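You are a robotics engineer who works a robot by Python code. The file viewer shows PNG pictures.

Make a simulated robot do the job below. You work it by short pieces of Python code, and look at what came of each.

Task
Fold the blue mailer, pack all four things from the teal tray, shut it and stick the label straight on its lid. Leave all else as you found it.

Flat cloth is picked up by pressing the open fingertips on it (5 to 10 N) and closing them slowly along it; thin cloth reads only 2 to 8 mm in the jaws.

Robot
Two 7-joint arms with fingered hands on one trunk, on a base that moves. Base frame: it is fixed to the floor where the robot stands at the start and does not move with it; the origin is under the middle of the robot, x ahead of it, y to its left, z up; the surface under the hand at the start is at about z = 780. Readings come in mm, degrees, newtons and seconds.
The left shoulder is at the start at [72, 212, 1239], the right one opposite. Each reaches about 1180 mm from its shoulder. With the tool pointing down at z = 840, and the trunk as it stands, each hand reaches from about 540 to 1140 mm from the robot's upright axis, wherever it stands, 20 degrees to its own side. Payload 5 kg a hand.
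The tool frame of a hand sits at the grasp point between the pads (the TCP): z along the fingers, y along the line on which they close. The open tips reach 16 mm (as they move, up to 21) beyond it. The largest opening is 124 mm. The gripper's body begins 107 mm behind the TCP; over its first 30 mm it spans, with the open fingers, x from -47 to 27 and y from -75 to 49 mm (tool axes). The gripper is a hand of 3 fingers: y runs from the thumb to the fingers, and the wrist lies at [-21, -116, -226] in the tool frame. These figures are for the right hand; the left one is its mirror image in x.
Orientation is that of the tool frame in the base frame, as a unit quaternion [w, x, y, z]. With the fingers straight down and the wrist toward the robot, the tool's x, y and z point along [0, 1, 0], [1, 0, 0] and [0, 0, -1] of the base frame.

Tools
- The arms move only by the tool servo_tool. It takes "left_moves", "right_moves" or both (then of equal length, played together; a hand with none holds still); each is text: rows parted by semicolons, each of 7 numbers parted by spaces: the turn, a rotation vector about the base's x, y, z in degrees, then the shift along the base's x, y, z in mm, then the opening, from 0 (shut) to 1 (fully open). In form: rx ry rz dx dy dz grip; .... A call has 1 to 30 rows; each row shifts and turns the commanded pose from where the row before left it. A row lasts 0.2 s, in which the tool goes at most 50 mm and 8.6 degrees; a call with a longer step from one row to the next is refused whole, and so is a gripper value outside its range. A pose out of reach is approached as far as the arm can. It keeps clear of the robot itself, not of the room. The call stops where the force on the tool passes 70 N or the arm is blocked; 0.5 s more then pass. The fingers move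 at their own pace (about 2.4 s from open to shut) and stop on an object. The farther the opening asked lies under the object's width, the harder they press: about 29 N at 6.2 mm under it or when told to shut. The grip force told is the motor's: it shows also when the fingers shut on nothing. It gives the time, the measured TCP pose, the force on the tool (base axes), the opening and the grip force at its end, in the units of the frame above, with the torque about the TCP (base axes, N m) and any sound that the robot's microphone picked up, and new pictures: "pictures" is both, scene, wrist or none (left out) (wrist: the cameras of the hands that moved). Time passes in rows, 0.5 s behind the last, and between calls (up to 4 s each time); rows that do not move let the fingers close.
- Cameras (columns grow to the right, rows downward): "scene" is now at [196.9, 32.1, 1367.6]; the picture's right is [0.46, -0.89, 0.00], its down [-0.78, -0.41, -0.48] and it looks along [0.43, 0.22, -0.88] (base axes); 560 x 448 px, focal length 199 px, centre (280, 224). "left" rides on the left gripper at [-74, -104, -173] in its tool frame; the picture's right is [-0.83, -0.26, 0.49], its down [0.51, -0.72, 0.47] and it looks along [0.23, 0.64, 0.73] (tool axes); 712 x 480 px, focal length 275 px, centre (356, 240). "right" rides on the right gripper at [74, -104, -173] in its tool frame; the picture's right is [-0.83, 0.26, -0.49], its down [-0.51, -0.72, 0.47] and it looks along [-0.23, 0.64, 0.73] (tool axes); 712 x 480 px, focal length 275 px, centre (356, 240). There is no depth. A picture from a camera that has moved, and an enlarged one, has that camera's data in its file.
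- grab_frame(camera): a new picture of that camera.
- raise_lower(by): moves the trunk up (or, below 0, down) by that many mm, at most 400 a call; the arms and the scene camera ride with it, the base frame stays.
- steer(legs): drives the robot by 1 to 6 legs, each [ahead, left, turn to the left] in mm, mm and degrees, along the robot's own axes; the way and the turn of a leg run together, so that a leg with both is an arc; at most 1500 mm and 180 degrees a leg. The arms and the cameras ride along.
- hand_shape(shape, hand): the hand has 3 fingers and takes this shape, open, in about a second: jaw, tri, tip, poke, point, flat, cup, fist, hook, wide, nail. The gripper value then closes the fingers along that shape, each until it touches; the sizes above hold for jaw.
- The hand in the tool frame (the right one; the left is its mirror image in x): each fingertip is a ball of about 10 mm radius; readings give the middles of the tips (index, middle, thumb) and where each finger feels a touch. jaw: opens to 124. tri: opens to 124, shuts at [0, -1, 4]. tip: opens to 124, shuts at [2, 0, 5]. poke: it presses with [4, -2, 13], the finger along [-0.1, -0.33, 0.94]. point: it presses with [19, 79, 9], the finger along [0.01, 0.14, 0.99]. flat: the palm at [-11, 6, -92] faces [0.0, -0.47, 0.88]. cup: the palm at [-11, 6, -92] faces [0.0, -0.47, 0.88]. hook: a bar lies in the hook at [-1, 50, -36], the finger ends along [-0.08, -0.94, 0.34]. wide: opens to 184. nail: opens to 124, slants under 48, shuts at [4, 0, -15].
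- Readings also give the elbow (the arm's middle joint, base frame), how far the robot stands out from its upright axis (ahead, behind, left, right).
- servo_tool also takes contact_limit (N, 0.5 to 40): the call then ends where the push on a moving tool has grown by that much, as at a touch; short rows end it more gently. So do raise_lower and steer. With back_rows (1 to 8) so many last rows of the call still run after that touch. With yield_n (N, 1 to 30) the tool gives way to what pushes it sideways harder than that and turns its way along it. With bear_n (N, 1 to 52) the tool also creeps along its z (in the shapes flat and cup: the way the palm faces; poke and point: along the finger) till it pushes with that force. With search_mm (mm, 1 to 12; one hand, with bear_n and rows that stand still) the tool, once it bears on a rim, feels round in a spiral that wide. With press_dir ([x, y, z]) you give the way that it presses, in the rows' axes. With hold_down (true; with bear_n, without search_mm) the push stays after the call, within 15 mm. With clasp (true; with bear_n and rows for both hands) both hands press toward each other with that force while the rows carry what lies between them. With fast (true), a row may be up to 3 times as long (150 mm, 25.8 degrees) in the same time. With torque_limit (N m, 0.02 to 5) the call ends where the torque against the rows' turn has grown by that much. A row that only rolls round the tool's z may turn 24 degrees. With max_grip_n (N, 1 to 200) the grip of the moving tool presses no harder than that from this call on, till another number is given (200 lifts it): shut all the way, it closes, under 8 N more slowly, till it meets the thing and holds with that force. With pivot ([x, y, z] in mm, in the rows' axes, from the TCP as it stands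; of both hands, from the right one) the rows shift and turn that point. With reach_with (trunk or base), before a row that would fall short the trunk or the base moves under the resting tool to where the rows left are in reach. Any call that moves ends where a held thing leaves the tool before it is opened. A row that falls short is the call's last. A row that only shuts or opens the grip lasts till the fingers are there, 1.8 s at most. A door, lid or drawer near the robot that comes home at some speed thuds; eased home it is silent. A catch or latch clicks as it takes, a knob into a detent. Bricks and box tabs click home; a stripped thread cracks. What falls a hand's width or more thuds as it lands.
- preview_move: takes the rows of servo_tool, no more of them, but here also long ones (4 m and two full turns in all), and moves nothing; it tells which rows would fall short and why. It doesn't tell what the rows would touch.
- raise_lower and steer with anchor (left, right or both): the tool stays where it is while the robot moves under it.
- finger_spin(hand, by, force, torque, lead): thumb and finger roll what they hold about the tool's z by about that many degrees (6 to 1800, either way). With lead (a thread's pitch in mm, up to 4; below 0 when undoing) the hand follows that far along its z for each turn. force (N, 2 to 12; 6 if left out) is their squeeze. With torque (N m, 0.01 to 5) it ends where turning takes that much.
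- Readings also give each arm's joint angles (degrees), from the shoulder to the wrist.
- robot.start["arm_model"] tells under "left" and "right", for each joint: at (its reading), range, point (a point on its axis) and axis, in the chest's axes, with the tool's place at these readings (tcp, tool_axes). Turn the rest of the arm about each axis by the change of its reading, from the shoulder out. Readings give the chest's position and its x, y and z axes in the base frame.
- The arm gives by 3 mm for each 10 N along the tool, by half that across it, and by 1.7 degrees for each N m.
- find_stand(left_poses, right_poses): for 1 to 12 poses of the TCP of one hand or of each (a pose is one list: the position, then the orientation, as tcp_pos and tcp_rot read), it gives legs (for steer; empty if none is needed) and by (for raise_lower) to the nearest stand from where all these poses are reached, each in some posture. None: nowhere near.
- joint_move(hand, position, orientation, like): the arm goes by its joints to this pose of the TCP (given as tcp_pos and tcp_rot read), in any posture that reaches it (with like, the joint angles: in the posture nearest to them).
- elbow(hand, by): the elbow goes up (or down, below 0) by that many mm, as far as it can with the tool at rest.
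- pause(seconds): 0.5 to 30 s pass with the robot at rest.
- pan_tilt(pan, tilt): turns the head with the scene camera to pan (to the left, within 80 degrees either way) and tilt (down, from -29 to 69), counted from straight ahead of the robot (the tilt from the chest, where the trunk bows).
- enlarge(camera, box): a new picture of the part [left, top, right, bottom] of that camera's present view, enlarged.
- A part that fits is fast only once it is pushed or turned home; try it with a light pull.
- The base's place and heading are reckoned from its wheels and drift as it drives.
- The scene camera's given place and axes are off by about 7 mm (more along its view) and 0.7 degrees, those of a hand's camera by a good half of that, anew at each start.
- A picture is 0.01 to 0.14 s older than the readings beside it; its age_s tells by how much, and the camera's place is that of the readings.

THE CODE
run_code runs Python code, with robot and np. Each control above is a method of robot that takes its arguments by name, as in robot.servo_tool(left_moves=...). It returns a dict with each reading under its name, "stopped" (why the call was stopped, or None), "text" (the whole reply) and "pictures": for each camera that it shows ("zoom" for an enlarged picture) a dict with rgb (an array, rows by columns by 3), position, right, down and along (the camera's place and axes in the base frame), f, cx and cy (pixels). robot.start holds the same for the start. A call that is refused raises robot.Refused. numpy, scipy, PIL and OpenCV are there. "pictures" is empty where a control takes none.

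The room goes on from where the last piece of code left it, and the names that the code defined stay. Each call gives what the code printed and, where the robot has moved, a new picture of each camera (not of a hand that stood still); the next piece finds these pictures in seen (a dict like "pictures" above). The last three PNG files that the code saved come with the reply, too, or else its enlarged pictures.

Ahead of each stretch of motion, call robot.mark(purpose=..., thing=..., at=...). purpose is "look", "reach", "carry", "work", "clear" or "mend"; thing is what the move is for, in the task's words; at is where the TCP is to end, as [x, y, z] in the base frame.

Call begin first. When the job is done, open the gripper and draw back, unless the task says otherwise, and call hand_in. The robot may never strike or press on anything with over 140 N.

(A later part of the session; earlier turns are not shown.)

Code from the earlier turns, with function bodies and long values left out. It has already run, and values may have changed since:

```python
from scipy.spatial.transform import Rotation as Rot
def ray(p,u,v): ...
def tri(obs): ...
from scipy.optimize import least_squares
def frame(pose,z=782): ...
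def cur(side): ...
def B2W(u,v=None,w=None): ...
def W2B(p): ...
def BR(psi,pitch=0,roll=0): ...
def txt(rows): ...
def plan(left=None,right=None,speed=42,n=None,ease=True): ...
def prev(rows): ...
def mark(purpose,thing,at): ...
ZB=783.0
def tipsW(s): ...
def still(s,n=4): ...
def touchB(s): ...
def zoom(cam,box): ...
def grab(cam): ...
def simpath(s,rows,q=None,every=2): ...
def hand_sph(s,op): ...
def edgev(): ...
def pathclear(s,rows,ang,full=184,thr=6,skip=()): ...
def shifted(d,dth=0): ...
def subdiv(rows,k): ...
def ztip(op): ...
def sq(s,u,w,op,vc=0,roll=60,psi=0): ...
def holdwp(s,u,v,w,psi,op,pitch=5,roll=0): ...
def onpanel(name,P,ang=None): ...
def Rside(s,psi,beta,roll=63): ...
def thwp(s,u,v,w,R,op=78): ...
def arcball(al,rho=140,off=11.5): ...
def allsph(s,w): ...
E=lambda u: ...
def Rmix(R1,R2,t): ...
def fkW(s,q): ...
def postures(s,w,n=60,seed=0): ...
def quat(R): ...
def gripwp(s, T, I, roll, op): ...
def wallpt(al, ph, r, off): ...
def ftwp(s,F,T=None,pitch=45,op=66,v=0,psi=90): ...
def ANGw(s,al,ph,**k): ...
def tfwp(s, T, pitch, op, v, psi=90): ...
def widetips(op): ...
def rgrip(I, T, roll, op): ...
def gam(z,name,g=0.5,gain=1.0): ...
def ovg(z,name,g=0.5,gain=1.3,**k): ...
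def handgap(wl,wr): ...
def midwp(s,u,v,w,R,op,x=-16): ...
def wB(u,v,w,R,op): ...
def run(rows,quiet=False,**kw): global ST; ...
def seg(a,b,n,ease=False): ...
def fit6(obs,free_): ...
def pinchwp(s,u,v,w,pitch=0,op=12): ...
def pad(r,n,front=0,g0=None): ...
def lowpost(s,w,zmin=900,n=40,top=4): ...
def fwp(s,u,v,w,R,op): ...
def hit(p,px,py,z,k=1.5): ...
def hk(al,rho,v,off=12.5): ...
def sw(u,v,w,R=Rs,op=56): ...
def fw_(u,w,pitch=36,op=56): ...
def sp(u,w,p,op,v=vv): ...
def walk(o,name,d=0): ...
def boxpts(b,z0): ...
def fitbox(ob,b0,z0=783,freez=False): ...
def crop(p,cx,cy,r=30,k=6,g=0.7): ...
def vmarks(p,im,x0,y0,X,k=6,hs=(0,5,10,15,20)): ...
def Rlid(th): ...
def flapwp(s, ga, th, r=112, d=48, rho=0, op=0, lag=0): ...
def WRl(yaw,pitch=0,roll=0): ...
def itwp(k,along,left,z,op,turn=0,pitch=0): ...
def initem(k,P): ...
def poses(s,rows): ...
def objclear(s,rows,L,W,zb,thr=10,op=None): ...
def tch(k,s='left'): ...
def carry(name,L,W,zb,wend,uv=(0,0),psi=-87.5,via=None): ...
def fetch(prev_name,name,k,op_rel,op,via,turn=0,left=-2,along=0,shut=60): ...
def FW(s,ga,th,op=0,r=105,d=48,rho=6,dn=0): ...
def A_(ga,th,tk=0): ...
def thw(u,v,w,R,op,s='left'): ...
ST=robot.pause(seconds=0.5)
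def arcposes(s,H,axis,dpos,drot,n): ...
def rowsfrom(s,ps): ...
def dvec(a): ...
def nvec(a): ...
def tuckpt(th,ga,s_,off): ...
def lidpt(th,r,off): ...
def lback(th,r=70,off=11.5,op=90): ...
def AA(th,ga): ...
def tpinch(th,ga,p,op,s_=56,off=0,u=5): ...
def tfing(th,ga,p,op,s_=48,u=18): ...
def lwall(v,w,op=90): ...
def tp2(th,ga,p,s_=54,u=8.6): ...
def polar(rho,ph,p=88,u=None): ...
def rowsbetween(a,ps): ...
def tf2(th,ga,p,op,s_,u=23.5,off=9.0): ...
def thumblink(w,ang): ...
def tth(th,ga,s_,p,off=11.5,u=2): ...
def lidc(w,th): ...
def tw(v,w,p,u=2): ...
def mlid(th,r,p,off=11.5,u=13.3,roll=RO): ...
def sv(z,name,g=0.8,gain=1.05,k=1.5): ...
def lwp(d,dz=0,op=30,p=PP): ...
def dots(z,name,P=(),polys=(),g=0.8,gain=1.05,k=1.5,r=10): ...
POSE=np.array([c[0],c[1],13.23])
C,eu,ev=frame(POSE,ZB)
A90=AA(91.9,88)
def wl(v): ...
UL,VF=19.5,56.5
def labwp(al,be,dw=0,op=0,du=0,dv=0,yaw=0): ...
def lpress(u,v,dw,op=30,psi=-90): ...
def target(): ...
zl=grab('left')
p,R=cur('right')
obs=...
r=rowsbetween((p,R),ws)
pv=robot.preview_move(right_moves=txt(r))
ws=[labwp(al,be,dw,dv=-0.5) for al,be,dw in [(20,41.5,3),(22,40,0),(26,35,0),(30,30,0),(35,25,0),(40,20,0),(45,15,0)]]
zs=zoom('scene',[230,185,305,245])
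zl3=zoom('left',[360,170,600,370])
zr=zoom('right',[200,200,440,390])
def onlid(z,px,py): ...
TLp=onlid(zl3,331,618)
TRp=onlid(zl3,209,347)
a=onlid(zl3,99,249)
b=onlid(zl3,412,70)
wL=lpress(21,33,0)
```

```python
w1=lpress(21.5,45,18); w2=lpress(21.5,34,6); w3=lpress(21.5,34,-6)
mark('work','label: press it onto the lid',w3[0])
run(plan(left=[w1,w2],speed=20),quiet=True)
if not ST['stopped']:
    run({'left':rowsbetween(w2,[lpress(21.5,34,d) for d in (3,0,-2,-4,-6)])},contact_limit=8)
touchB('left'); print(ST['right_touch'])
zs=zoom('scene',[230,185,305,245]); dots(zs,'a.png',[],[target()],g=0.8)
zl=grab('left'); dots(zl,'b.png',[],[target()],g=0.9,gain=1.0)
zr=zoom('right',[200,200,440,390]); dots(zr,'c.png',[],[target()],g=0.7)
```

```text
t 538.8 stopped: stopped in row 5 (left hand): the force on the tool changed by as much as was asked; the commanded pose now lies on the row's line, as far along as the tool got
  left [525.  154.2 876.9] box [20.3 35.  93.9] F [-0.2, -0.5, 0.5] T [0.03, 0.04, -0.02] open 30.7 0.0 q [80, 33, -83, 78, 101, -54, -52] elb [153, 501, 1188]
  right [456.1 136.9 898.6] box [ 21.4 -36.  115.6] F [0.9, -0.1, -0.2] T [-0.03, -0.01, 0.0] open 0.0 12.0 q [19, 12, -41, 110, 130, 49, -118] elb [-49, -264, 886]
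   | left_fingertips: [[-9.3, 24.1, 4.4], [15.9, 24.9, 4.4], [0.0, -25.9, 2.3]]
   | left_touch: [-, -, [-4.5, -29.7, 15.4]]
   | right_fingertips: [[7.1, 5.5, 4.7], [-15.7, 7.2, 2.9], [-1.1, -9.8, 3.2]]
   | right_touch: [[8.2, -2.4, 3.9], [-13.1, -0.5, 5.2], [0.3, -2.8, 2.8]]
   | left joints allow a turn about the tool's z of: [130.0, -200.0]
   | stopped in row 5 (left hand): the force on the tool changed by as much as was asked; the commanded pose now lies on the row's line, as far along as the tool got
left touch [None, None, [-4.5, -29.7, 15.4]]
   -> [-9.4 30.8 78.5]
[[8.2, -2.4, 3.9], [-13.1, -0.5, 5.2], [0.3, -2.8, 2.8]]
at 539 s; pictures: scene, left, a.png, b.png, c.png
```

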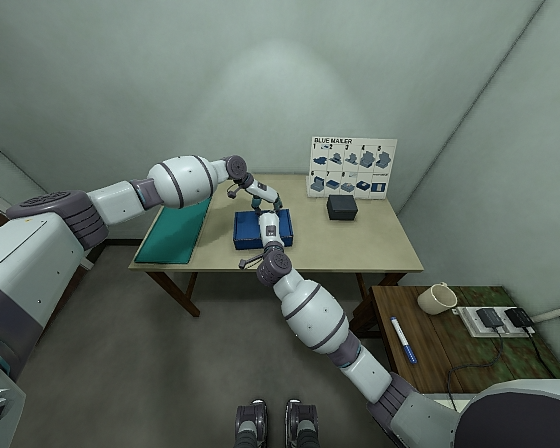

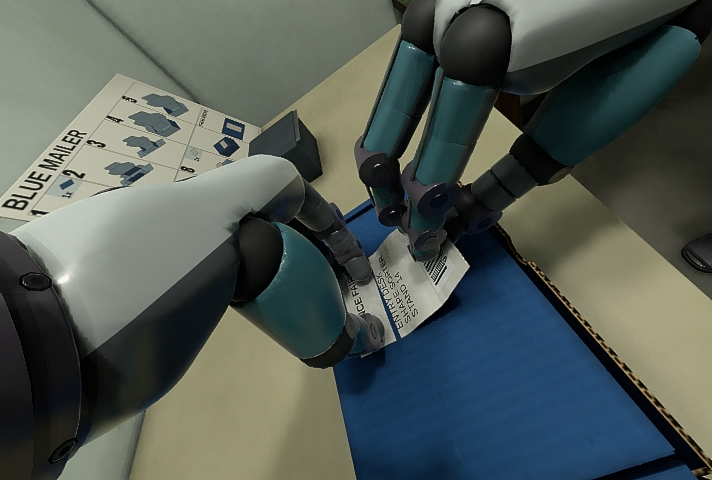

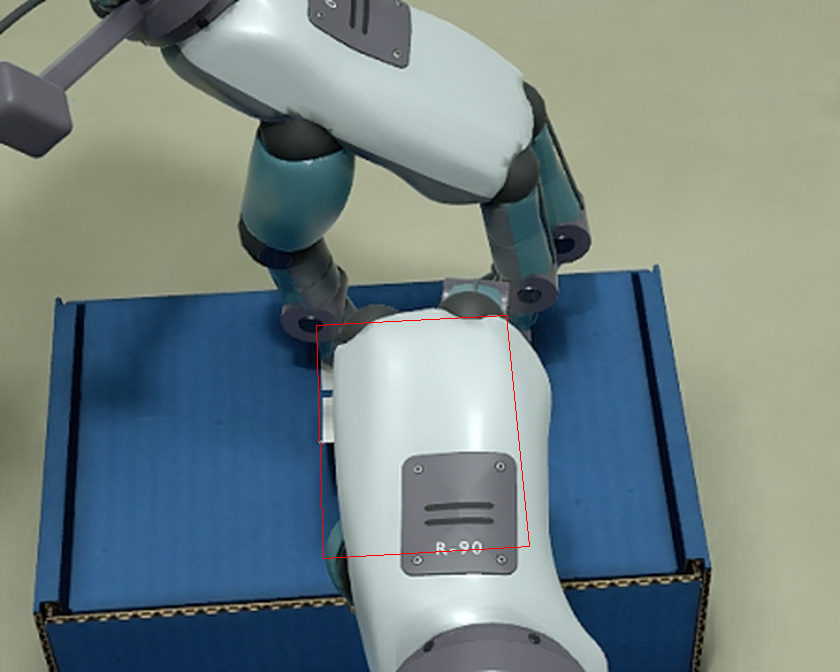

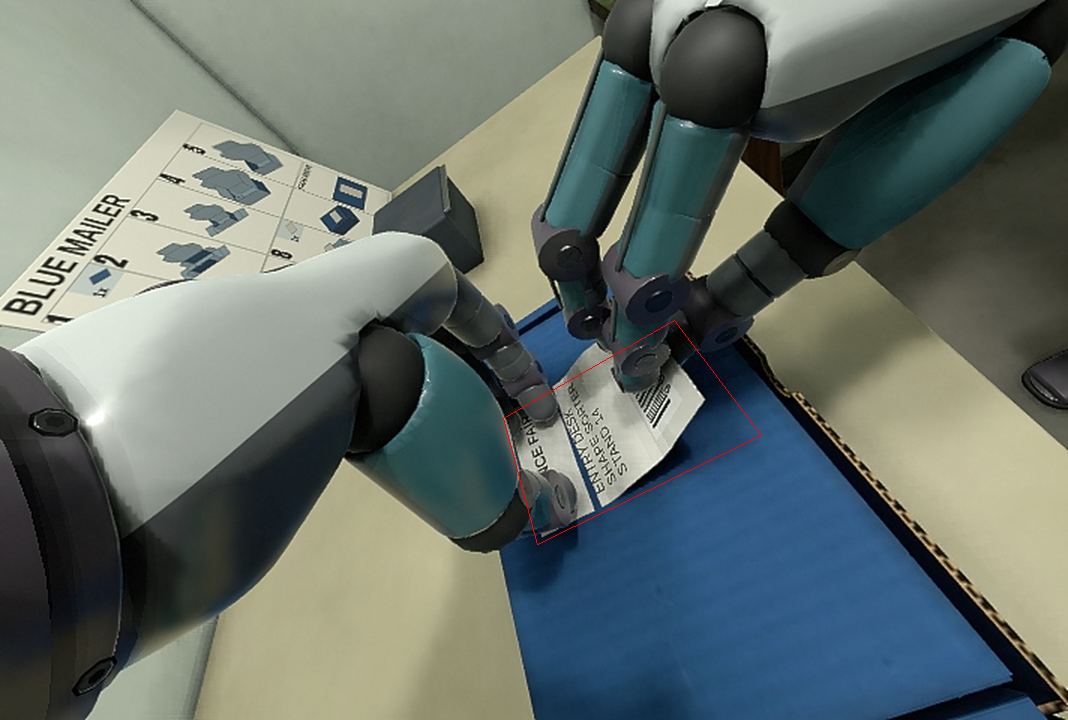

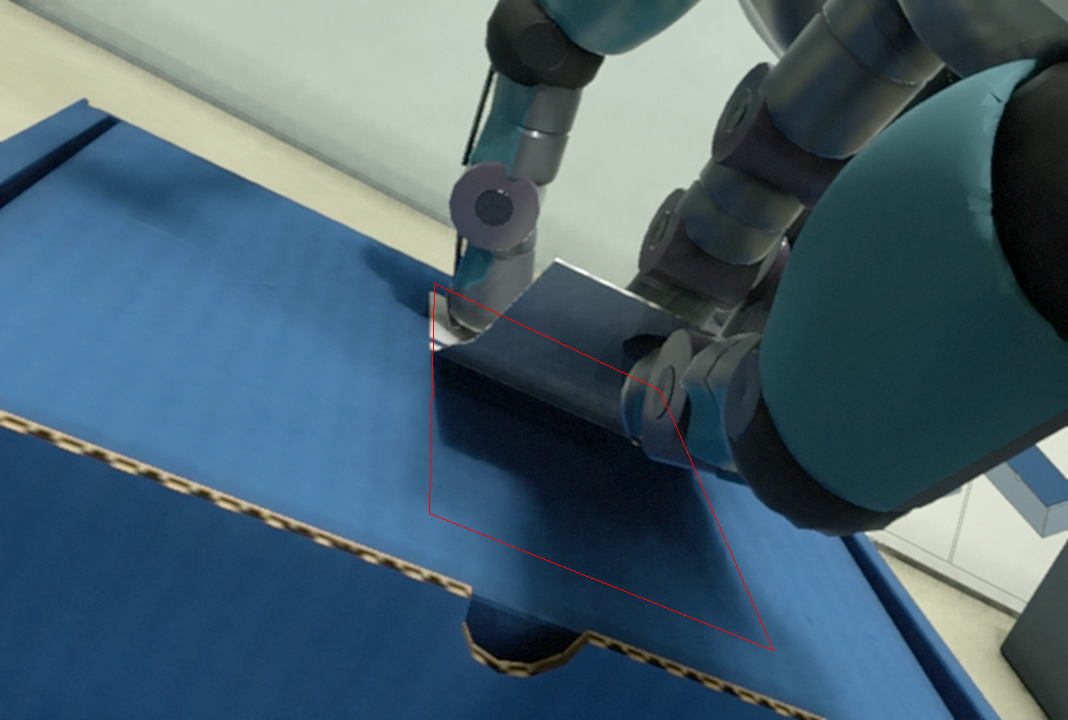

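```python
run({'left':still('left',3)},bear_n=9,hold_down=True,quiet=True)
print(ST['left_wrist_force'],ST['left_touch'])
if not ST['stopped']:
    p0,R0=cur('right')
    wa=(p0-22*ev+[0,0,10],R0,30/184); wb=(p0-70*ev+8*eu+[0,0,22],BR(6,42,8),40/184)
    mark('clear','label: let go of its near end',wb[0])
    run({'right':np.array([[0,0,0,0,0,0,22/184]])},quiet=True)
    print(ST['right_opening'],ST['right_touch'])
    rows=plan(right=[wa,wb],speed=16)
    pathclear('right',rows['right'],A90,thr=8)
    run(rows)
zs=zoom('scene',[230,185,305,245]); dots(zs,'a.png',[],[target()],g=0.8)
zl=zoom('left',[320,180,560,380]); dots(zl,'b.png',[],[target()],g=0.9,gain=1.0)
zr=zoom('right',[200,160,440,350]); dots(zr,'c.png',[],[target()],g=0.7)
```

```text
Traceback (most recent call last):
  File "code333", line 2, in <module>
    run({'left':still('left',3)},bear_n=9,hold_down=True,quiet=True)
    ~~~^^^^^^^^^^^^^^^^^^^^^^^^^^^^^^^^^^^^^^^^^^^^^^^^^^^^^^^^^^^^^
  File "code175", line 7, in run
    ST=robot.servo_tool(**{s+'_moves':txt(r[i:i+m]) for s,r in rows.items()},**kw)
                                          ~^^^^^^^
KeyError: slice(0, 1, None)
at 539 s; pictures: none, as the robot has not moved
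```

```python
run(still('left',3),bear_n=9,hold_down=True,quiet=True)
print(ST['left_wrist_force'],ST['left_touch'])
if not ST['stopped']:
    p0,R0=cur('right')
    wa=(p0-22*ev+[0,0,10],R0,30/184); wb=(p0-70*ev+8*eu+[0,0,22],BR(6,42,8),40/184)
    mark('clear','label: let go of its near end',wb[0])
    run({'right':np.array([[0,0,0,0,0,0,22/184]])},quiet=True)
    print(ST['right_opening'],ST['right_touch'])
    rows=plan(right=[wa,wb],speed=16)
    pathclear('right',rows['right'],A90,thr=8)
    run(rows)
zs=zoom('scene',[230,185,305,245]); dots(zs,'a.png',[],[target()],g=0.8)
zl=zoom('left',[320,180,560,380]); dots(zl,'b.png',[],[target()],g=0.9,gain=1.0)
zr=zoom('right',[200,160,440,350]); dots(zr,'c.png',[],[target()],g=0.7)
```

```text
[0.2, 0.4, 11.2] [None, None, [-5.4, -30.0, 15.5]]
27.8 [None, None, [0.6, -20.1, -1.7]]
t 543.8 stopped: None
  left [526.4 155.1 875.3] box [19.8 36.6 92.3] F [0.4, 2.7, 10.3] T [0.27, 0.06, -0.05] open 32.2 10.9 q [80, 33, -83, 78, 100, -54, -52] elb [148, 502, 1189]
  right [388.5 114.5 918.2] box [  27.7 -106.9  135.2] F [-0.6, 0.2, -0.5] T [0.0, 0.02, 0.0] open 40.7 0.1 q [18, 26, -43, 122, 150, 43, -122] elb [-44, -383, 916]
   | left_still pressing with: 9
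   | left_fingertips: [[-9.4, 24.5, 4.1], [15.5, 24.7, 3.4], [0.5, -25.5, 3.5]]
   | left_touch: [-, [21.3, 21.8, 15.4], [-4.1, -30.3, 16.1]]
   | right_fingertips: [[7.7, 29.2, 4.7], [-15.7, 29.3, 5.4], [-0.4, -32.5, 2.8]]
   | right_touch: [-, -, [0.5, -21.9, 0.5]]
   | right joints allow a turn about the tool's z of: [40.0, -120.0]
at 545 s; pictures: scene, right, a.png, b.png, c.png
```

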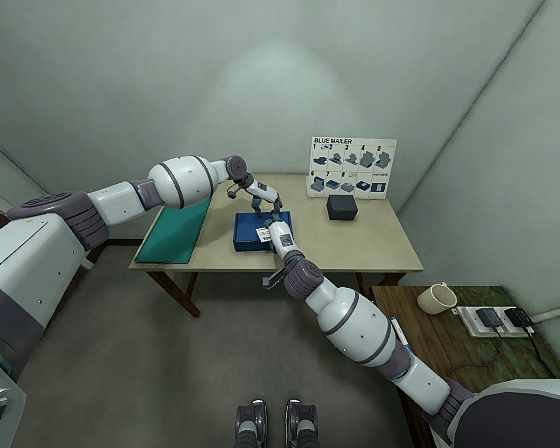

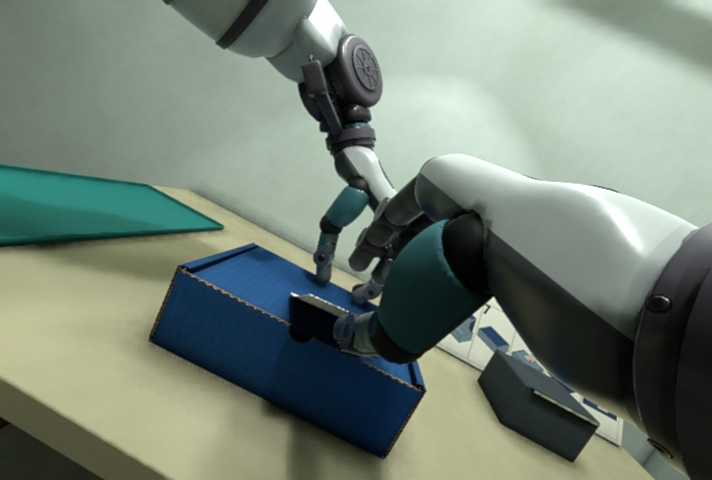

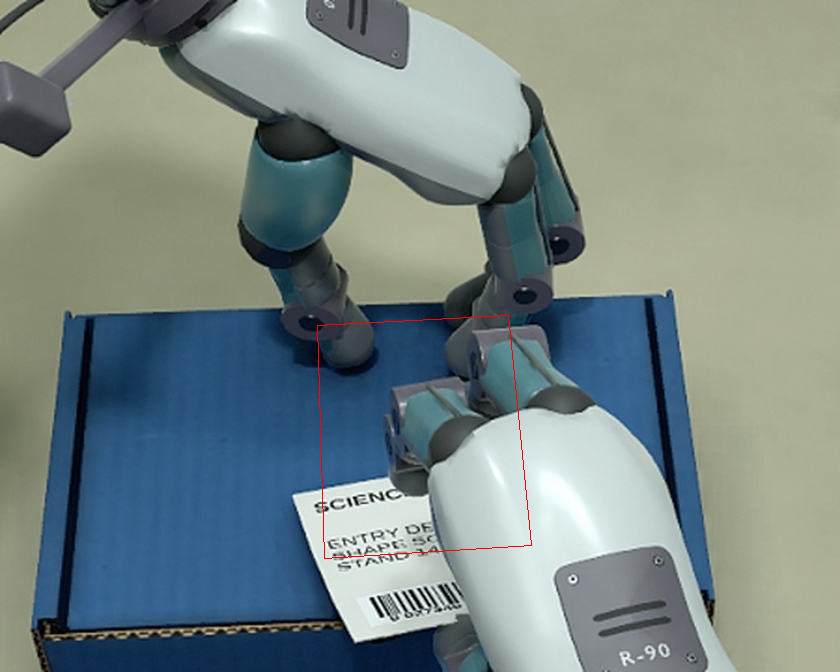

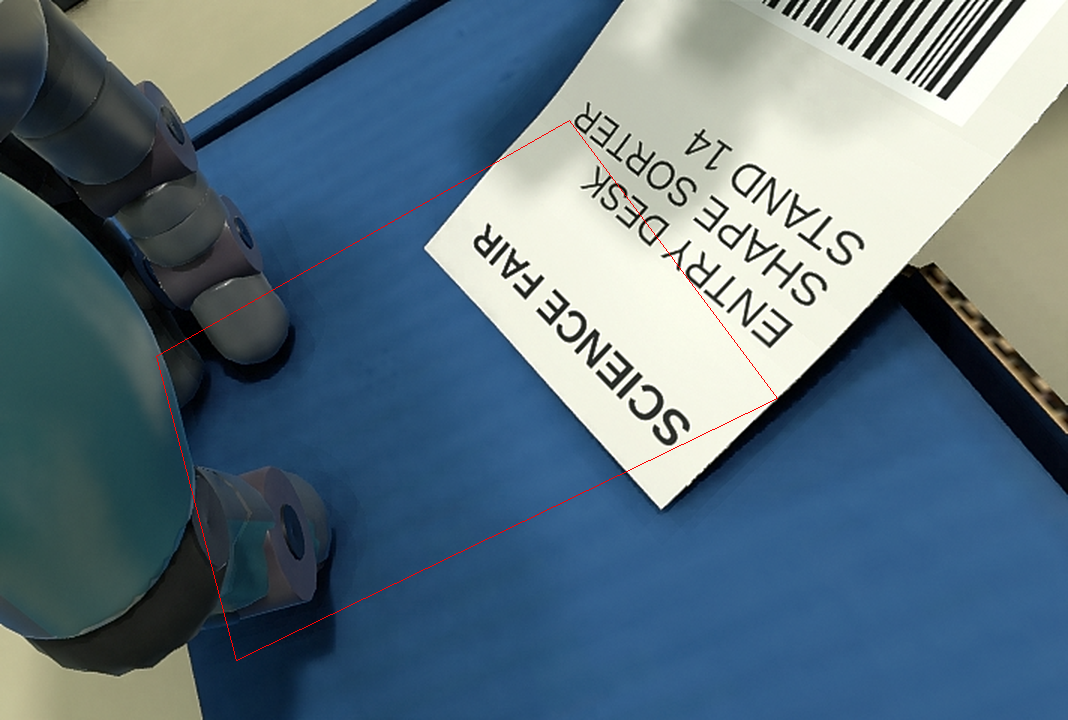

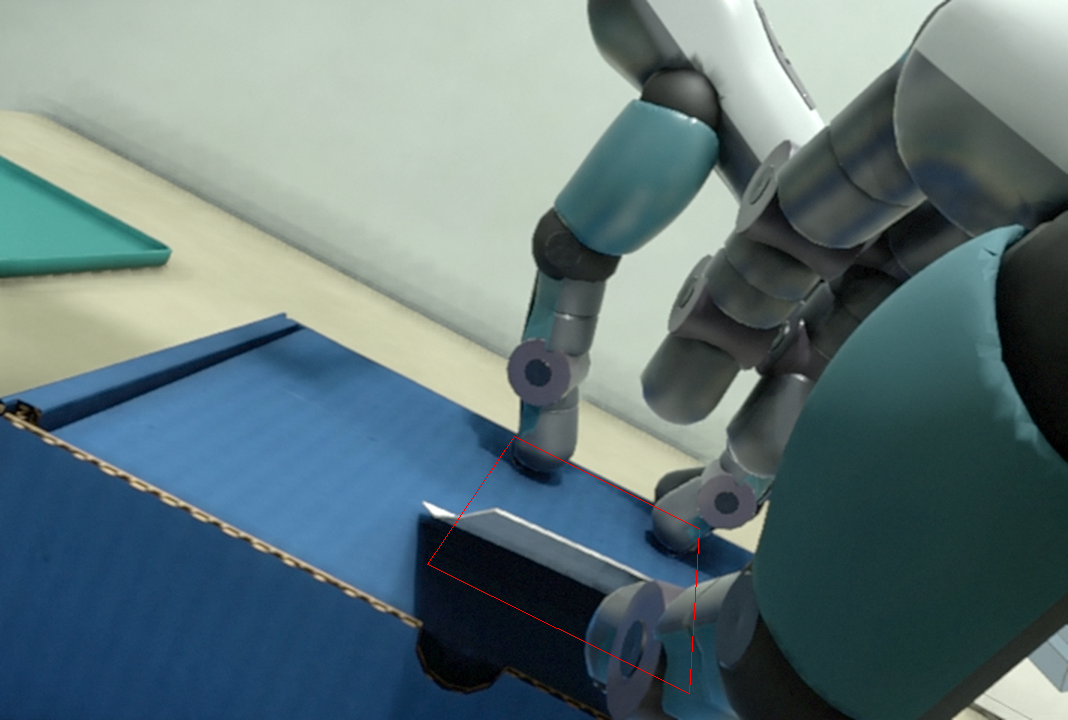

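```python
zl=zoom('left',[400,90,660,300]); sv(zl,'a.png',0.8,1.0)
zr=zoom('right',[280,275,385,360]); sv(zr,'b.png',0.55,1.1)
zs=zoom('scene',[248,220,288,252]); sv(zs,'c.png',0.8,1.0)
print(ST['text'])
```

```text
clock: 543.8
left_tcp_pos: [526.4, 155.1, 875.3]
left_tcp_rot: [-0.003, 0.994, 0.111, 0.004]
left_wrist_force: [0.4, 2.7, 10.3]
left_still pressing with: 9
left_ft_torque: [0.27, 0.06, -0.05]
left_opening: 32.2
left_gripper_force: 10.9
left_shape: wide
left_fingertips: [[-9.4, 24.5, 4.1], [15.5, 24.7, 3.4], [0.5, -25.5, 3.5]]
left_touch: [-, [21.3, 21.8, 15.4], [-4.1, -30.3, 16.1]]
left_joint angles: [79.8, 33.3, -82.8, 77.9, 100.5, -54.0, -52.5]
left_elbow: [148.3, 502.1, 1188.7]
right_tcp_pos: [388.5, 114.5, 918.2]
right_tcp_rot: [0.153, 0.519, 0.774, 0.329]
right_wrist_force: [-0.6, 0.2, -0.5]
right_ft_torque: [0.0, 0.02, 0.0]
right_opening: 40.7
right_gripper_force: 0.1
right_shape: wide
right_fingertips: [[7.7, 29.2, 4.7], [-15.7, 29.3, 5.4], [-0.4, -32.5, 2.8]]
right_touch: [-, -, [0.5, -21.9, 0.5]]
right_joint angles: [18.2, 25.9, -42.8, 122.0, 149.5, 43.1, -122.0]
right_elbow: [-44.2, -382.6, 915.8]
right joints allow a turn about the tool's z of: [40.0, -120.0]
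trunk travel left (down, up): [-535.0, 28.0]
robot x, y, heading: [-190.7, 1.8, 8.5]
stands out: [811.0, 260.0, 531.0, 489.0]
chest position: [-185.2, 1.7, 1356.0]
chest axes: [[0.9625, 0.1432, -0.2302], [-0.1472, 0.9891, -0.0001], [0.2277, 0.034, 0.9731]]
head pan, tilt: [-0.1, 49.9]
at 545 s; pictures: a.png, b.png, c.png
```

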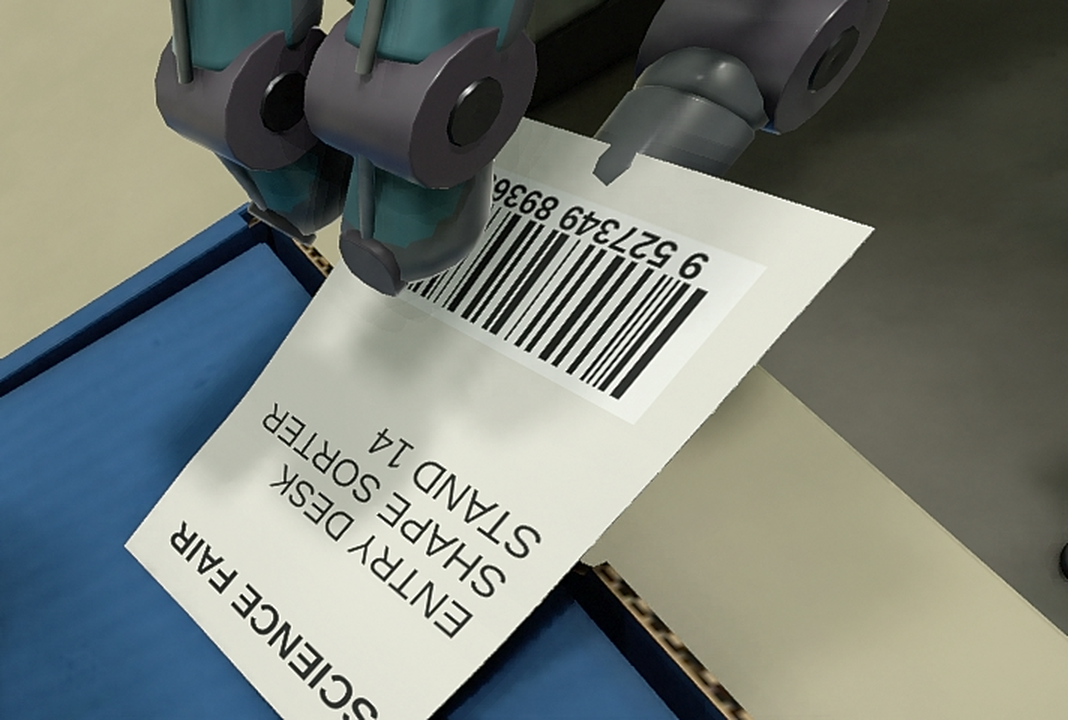

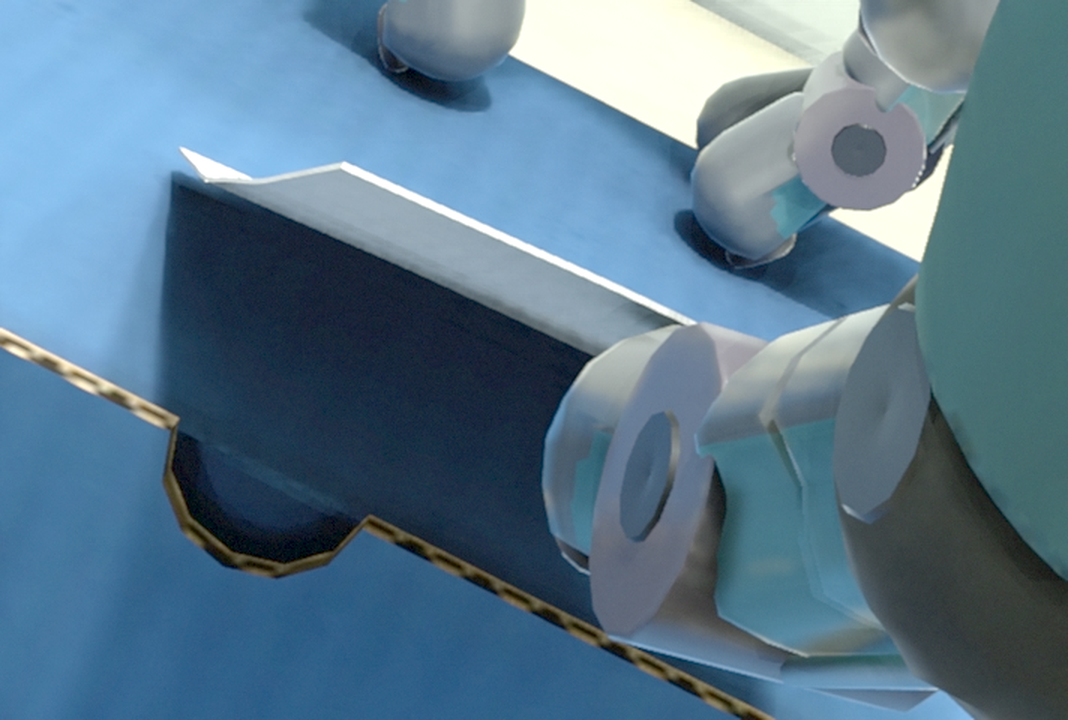

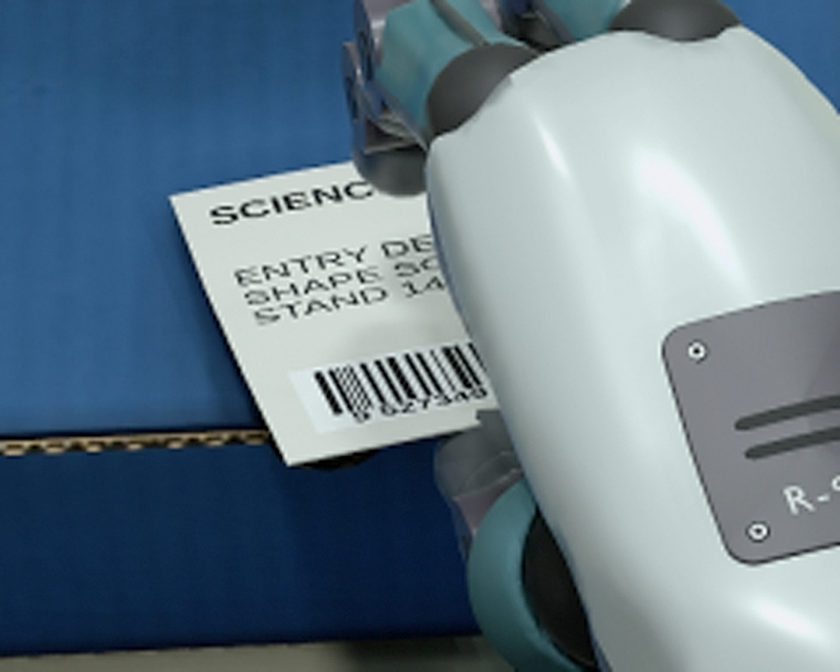

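```python
zl0=zoom('left',[320,180,560,380]); zsb=zoom('scene',[230,185,305,255]); p,R=cur('right')
obs={'TL':[(zl0,662/1.5,509/1.5),(zr,181/1.5,148/1.5),(zs,170/1.5,195/1.5)],
     'BL':[(zl,874/1.5,227/1.5),(zr,345/1.5,163/1.5),(zs,288/1.5,466/1.5)],
     'h1':[(zl,660/1.5,470/1.5),(zr,250/1.5,181/1.5)]}
LB={}
for k,o in obs.items():
    X,e=tri(o); LB[k]=X; print(k,W2B(X).round(1),np.round(e,1),'tool',(R.T@(X-p)).round(1))
# TR: on the left camera's ray, 76 from TL
d=ray(zl0,425/1.5,248/1.5); ts=np.linspace(100,400,3000); P=zl0['position']+ts[:,None]*d
i=np.argsort(np.abs(np.linalg.norm(P-LB['TL'],axis=1)-76.2))[:12]
for j in sorted(i)[::3]: print('TR cand',W2B(P[j]).round(1))
print('thumb',W2B(tipsW('right')[2]).round(1))
sv(zsb,'a.png',0.8,1.1)
g=grab('left'); sv(g,'b.png',0.8,1.1)
```

```text
TL [-28.8 -30.6  77.2] [1.1 0.7 0.7] tool [ 34.1  22.1 103.6]
BL [  -6.3 -131.9  125.3] [0.7 0.2 0.5] tool [ 37.  -22.5  -1.7]
h1 [-14.3 -97.5 105.8] [0.8 0.8] tool [36.  -9.4 36.6]
TR cand [ -4.5 -22.9 149.1]
TR cand [ -4.3 -22.9 148.9]
TR cand [ 45.7 -15.5  76.4]
TR cand [ 45.9 -15.5  76.2]
thumb [  30.1 -129.1  111.4]
at 545 s; pictures: a.png, b.png
```

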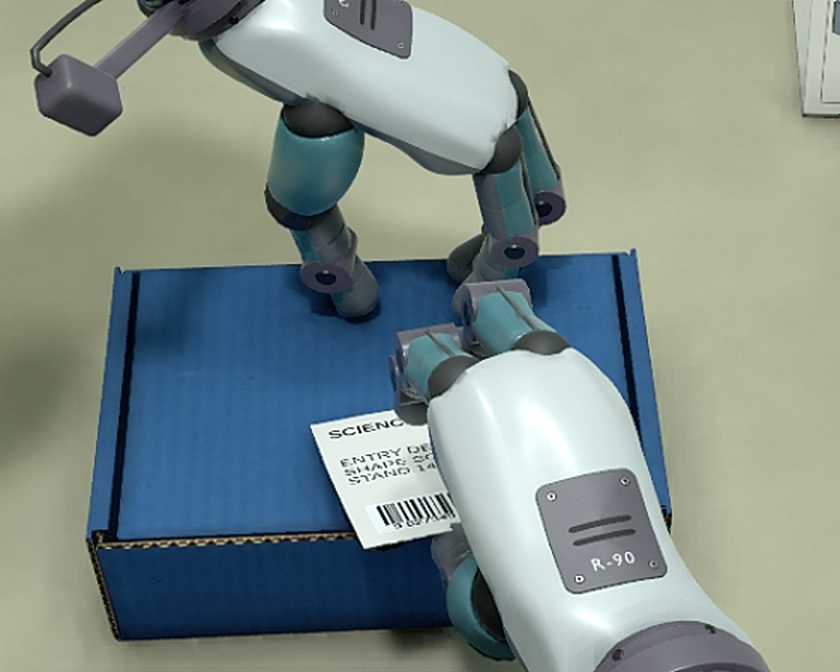

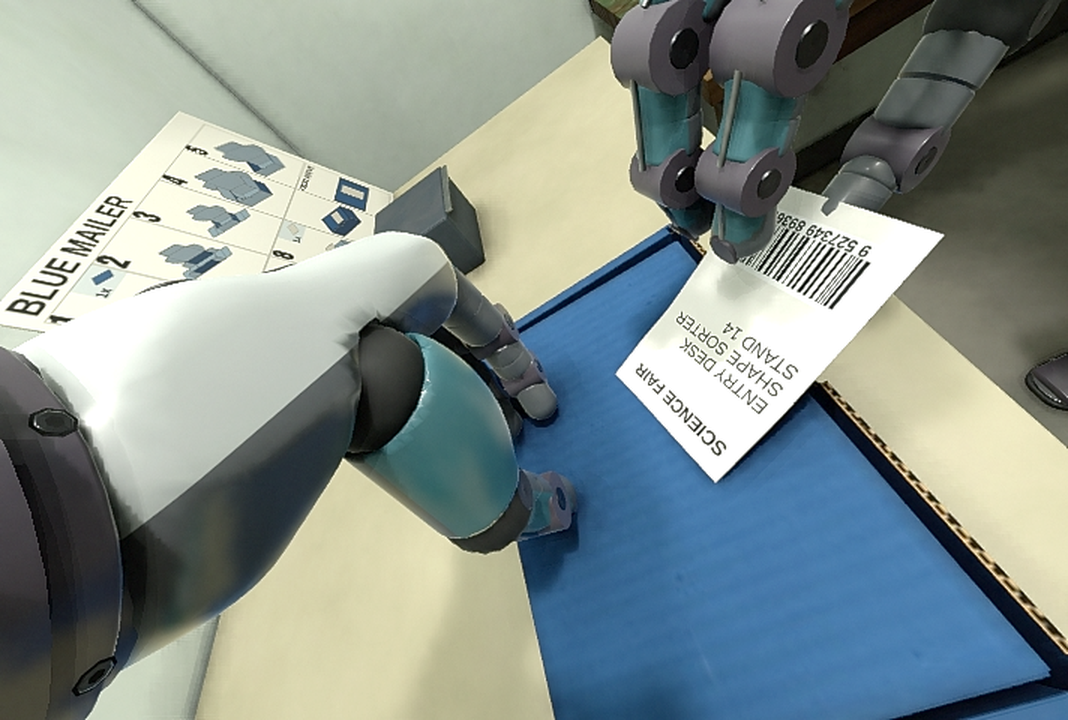

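```python
p0,R0=cur('right')
b0=p0+R0@np.array([-0.4,-31.5,3.2]); dt=R0@np.array([0,0.324,0.946])
ws=[]
for f in np.linspace(0,1,9)[1:]:
    op=40*(1-f); R=R0@Rot.from_euler('x',-19*f,degrees=True).as_matrix()
    b=b0+7.3*f*dt
    ws.append((b-R@np.array([-0.4,-(op/2+10.5+(1-f)),3.2]),R,op/184))
r=rowsbetween((p0,R0),ws); print(r.round(2))
print('z dir',(ws[-1][1][:,2]).round(2),dt.round(2), W2B(ws[-1][0]).round(1))
pv=robot.preview_move(right_moves=txt(r)); print(pv['text'])
r=np.vstack([r,[0,0,0,0,0,0,0]])
mark('mend','label: pinch its end again',ws[-1][0])
run({'right':r},max_grip_n=8)
zl=zoom('left',[400,90,660,300]); sv(zl,'a.png',0.8,1.0)
zr=zoom('right',[255,255,385,375]); sv(zr,'b.png',0.55,1.1)
zs=zoom('scene',[230,185,305,255]); sv(zs,'c.png',0.8,1.0)
```

```text
[[ 0.98 -2.15 -0.25 -1.94 -0.72 -1.42  0.19]
 [ 0.98 -2.15 -0.25 -1.84 -0.66 -1.61  0.16]
 [ 0.98 -2.15 -0.25 -1.72 -0.58 -1.79  0.14]
 [ 0.98 -2.15 -0.25 -1.6  -0.51 -1.97  0.11]
 [ 0.98 -2.15 -0.25 -1.47 -0.43 -2.14  0.08]
 [ 0.98 -2.15 -0.25 -1.33 -0.34 -2.29  0.05]
 [ 0.98 -2.15 -0.25 -1.18 -0.26 -2.44  0.03]
 [ 0.98 -2.15 -0.25 -1.02 -0.17 -2.57  0.  ]]
z dir [ 0.78  0.41 -0.48] [ 0.77  0.41 -0.48] [  28.5 -119.6  119. ]
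every row is in reach
right fingertips at the last pose, as now bent (base frame): [[391.0, 122.0, 927.0], [401.0, 100.0, 924.0], [365.0, 107.0, 876.0]]
t 547.4 stopped: None
  left [524.7 154.9 876.5] box [19.6 34.9 93.5] F [0.0, 0.9, 8.7] T [0.19, 0.1, -0.03] open 29.5 0.2 q [80, 33, -83, 78, 101, -54, -52] elb [149, 499, 1190]
  right [377.  109.3 902.3] box [  30.2 -119.3  119.3] F [0.2, 0.3, 0.1] T [0.04, 0.0, 0.02] open 28.8 8.0 q [0, 10, -26, 114, 92, 13, -85] elb [-200, -280, 885]
   | left_still pressing with: 9
   | left_fingertips: [[-9.3, 25.0, 5.1], [15.9, 23.4, 5.0], [0.3, -26.8, 3.6]]
   | left_touch: [[-14.4, 26.9, 17.3], [20.9, 21.4, 15.6], [-4.5, -30.4, 16.2]]
   | right_fingertips: [[8.0, 20.2, 2.6], [-16.2, 22.1, 3.9], [1.4, -18.5, 1.9]]
   | right_touch: [-, -, [1.3, -9.0, -1.9]]
   | right joints allow a turn about the tool's z of: [10.0, -130.0]
at 549 s; pictures: scene, right, a.png, b.png, c.png
```

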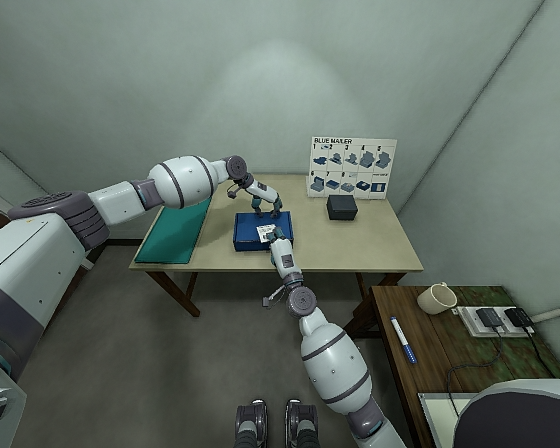

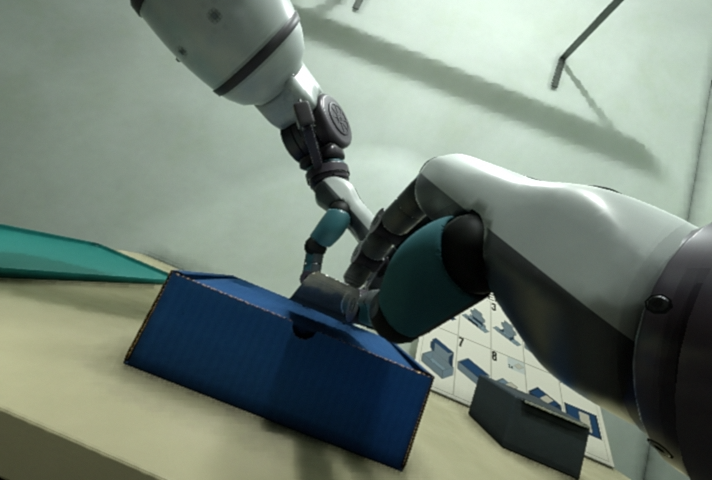

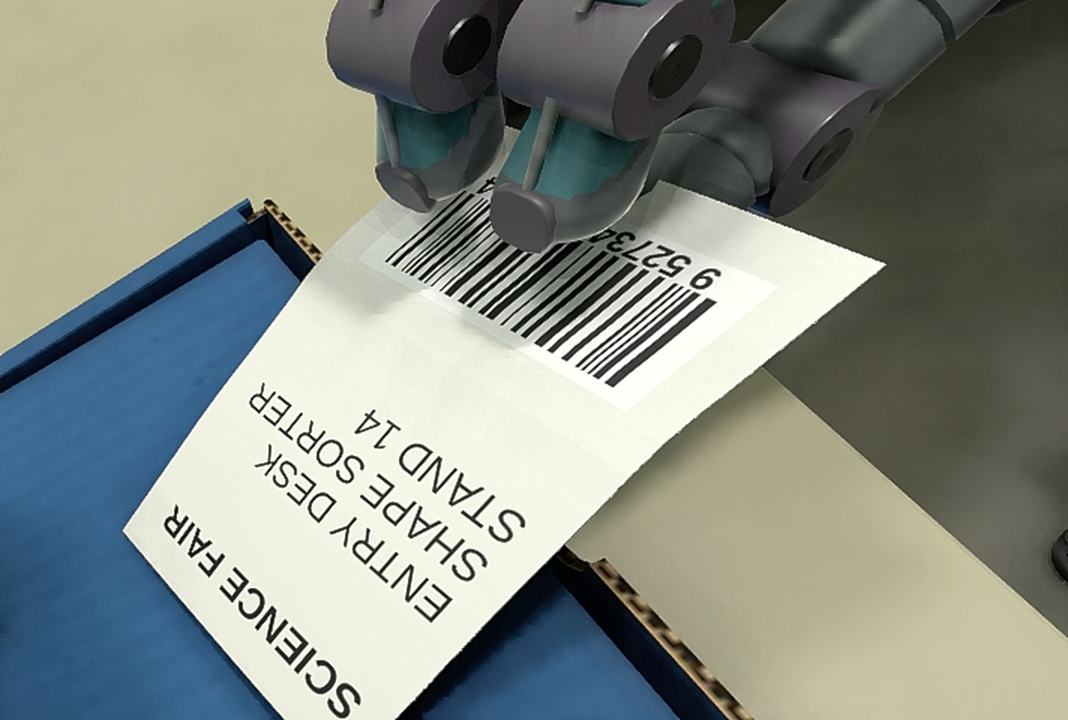

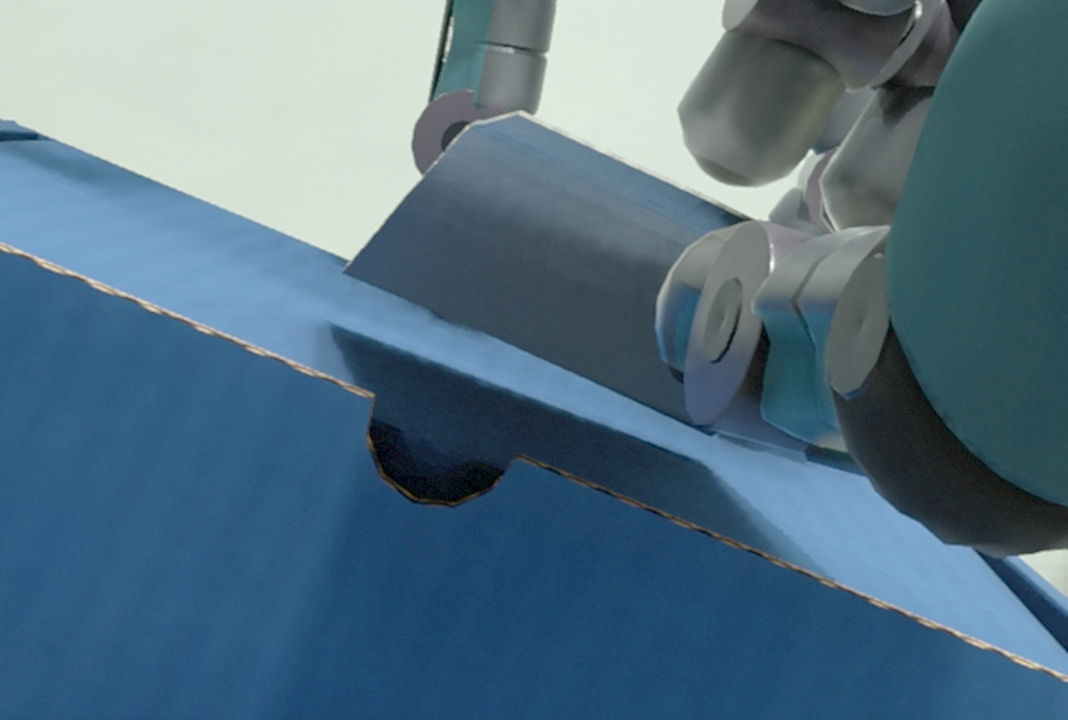

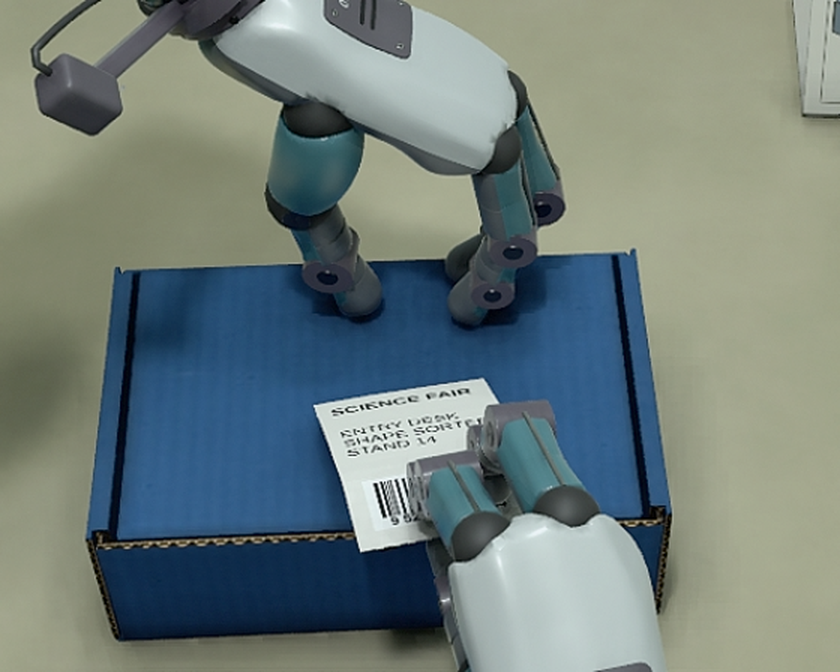

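```python
r_=robot.grab_frame(camera='right'); print(r_['text'])
zr=zoom('right',[255,235,405,375]); sv(zr,'b.png',0.55,1.1)
```

```text
taken
at 549 s; pictures: b.png
```

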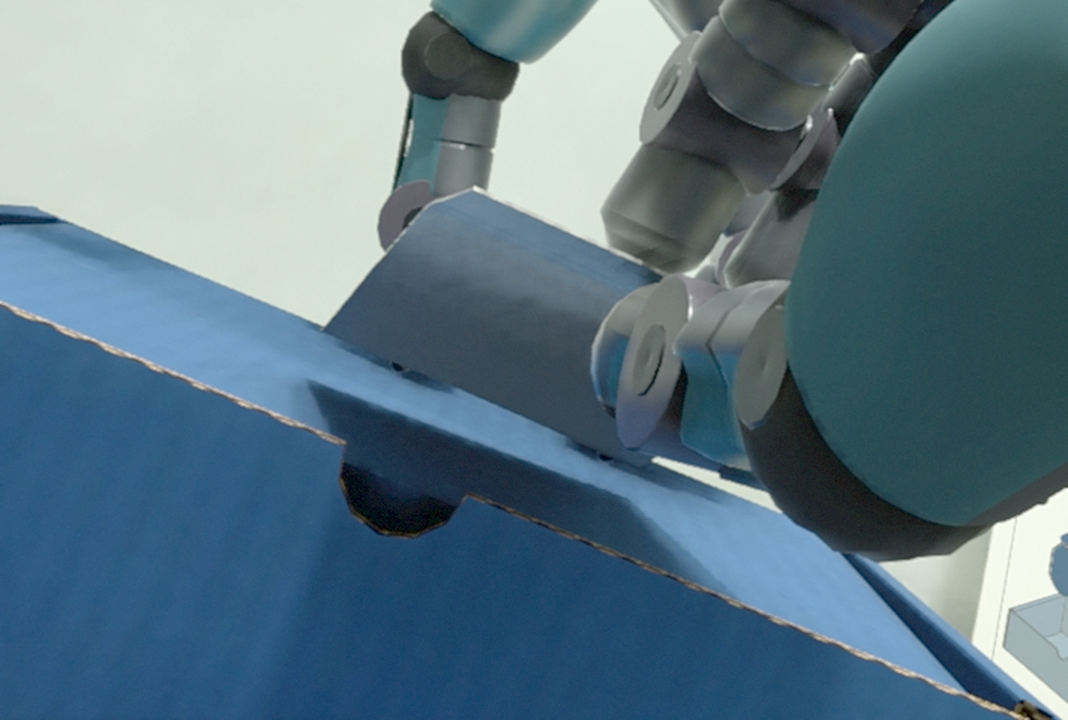

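```python
zb=zoom('scene',[222,197,302,261]); sv(zb,'a.png',0.8,1.1)
for psi in (-90,-80):
  for p in (5,):
    R=BR(psi,p,0)
    for n,o,r in hand_sph('left',184):
        if n in ('Ttip','Itip','Mtip','Idip','Ipip','Imcp','palm','cam','wrist'):
            print(psi,n,(W2B(B2W(0,0,0)+R@(o-np.array([3.5,102.5,-18])))).round(0),r)
```

```text
-90 Ttip [-204.   -4.  -18.] 9.5
-90 Itip [ -0. -13.  -0.] 9
-90 Idip [ -7. -13.  15.] 11
-90 Ipip [-25. -13.  40.] 12
-90 Imcp [-67. -14.  72.] 12
-90 Mtip [-0. 13. -0.] 9
-90 palm [-102.    2.   81.] 28
-90 wrist [-236.   18.  188.] 48
-90 cam [-219.  -78.  136.] 22
-80 Ttip [-201.  -39.  -18.] 9.5
-80 Itip [  2. -12.  -0.] 9
-80 Idip [ -5. -14.  15.] 11
-80 Ipip [-23. -17.  40.] 12
-80 Imcp [-64. -26.  72.] 12
-80 Mtip [-3. 12. -0.] 9
-80 palm [-101.  -16.   81.] 28
-80 wrist [-235.  -24.  188.] 48
-80 cam [-202. -114.  136.] 22
at 549 s; pictures: a.png
```

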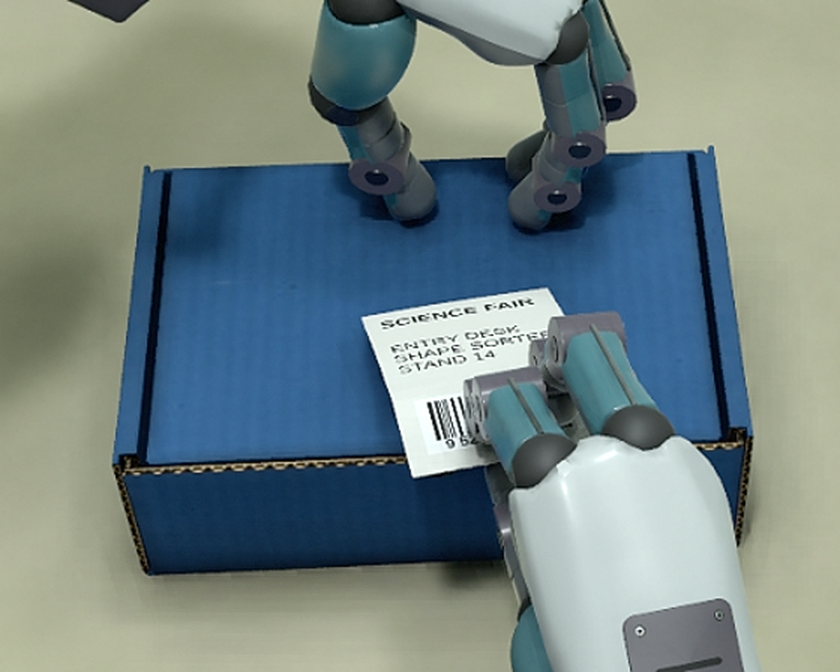

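```python
REF=np.array([W2B(np.array([x,y,860.]))[:2] for x,y in ((388.9,255.4),(438.7,42.5),(534.4,290.9),(584.9,75.4))])
def refit(z,picks,idx=(0,1,2,3)):
    global POSE,C,eu,ev
    ws_=(74.5,74.5,77.7,77.7)
    Wp=np.array([hit(z,*picks[j],ZB+ws_[i])[:2] for j,i in enumerate(idx)])
    def f(x):
        c,a,b=frame(x,0); return (c[:2]+REF[list(idx),:1]*a[:2]+REF[list(idx),1:]*b[:2]-Wp).ravel()
    s=least_squares(f,POSE); POSE=s.x.copy(); C,eu,ev=frame(POSE,ZB); print('POSE',POSE.round(2),'res',s.fun.round(1))
print(POSE); refit(zb,[(146,460),(722,441),(172,172),(687,154)])
PADO=np.array([3.5,102.5,-18.])
def lpad(u,v,dw,p=5,psi=-90):
    R=BR(psi,p,0); return (B2W(u,v,wl(v)+dw+10)-R@PADO,R,1.0)
Q=Rot.from_euler('z',-3,degrees=True).as_matrix()@Rot.from_euler('y',-1,degrees=True).as_matrix()
hov=labwp(20,41,20)
p0,R0=cur('right'); pl,Rl=cur('left')
ra=(p0+[0,0,36]+10*ev,Rmix(R0,hov[1],0.4),0)
la=(pl+[0,0,30]+6*ev,Rl,70/184); lb=lpad(UL,84,34)
rows=plan(right=[ra,hov],left=[la,lb],n=14)
rows['right'][:,6]=0
prev(rows); pathclear('right',rows['right'],A90,thr=10); pathclear('left',rows['left'],A90,thr=2)
print(W2B(lb[0]).round(1),handgap(lb,hov))
for al,be in [(45,15),(40,20),(35,25)]:
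    for op in (0,12,22):
        print(al,op,handgap(lpad(UL,35,0),labwp(al,be,op=op)))
```

```text
[486.25529472 165.97976491  13.23      ]
POSE [475.79 162.33  11.6 ] res [-0.9 -0.7  0.4  1.3  0.5  0.4 -0.  -1. ]
14 rows: every row is in reach
left fingertips at the last pose, as now bent (base frame): [[535.0, 232.0, 871.0], [558.0, 236.0, 871.0], [533.0, 282.0, 869.0]]
right fingertips at the last pose, as now bent (base frame): [[458.0, 145.0, 952.0], [465.0, 122.0, 952.0], [452.0, 138.0, 932.0]]
[-81.   80.5  95.3] (71.3, 'Ipip', 'Itip')
45 0 (23.9, 'Ipip', 'Idip')
45 12 (23.1, 'Ipip', 'Idip')
45 22 (23.0, 'Ipip', 'Idip')
40 0 (27.5, 'Ipip', 'Idip')
40 12 (26.9, 'Ipip', 'Itip')
40 22 (24.7, 'Ipip', 'Itip')
35 0 (30.0, 'Ipip', 'Itip')
35 12 (27.8, 'Ipip', 'Itip')
35 22 (26.5, 'Ipip', 'Itip')
at 549 s; pictures: scene
```

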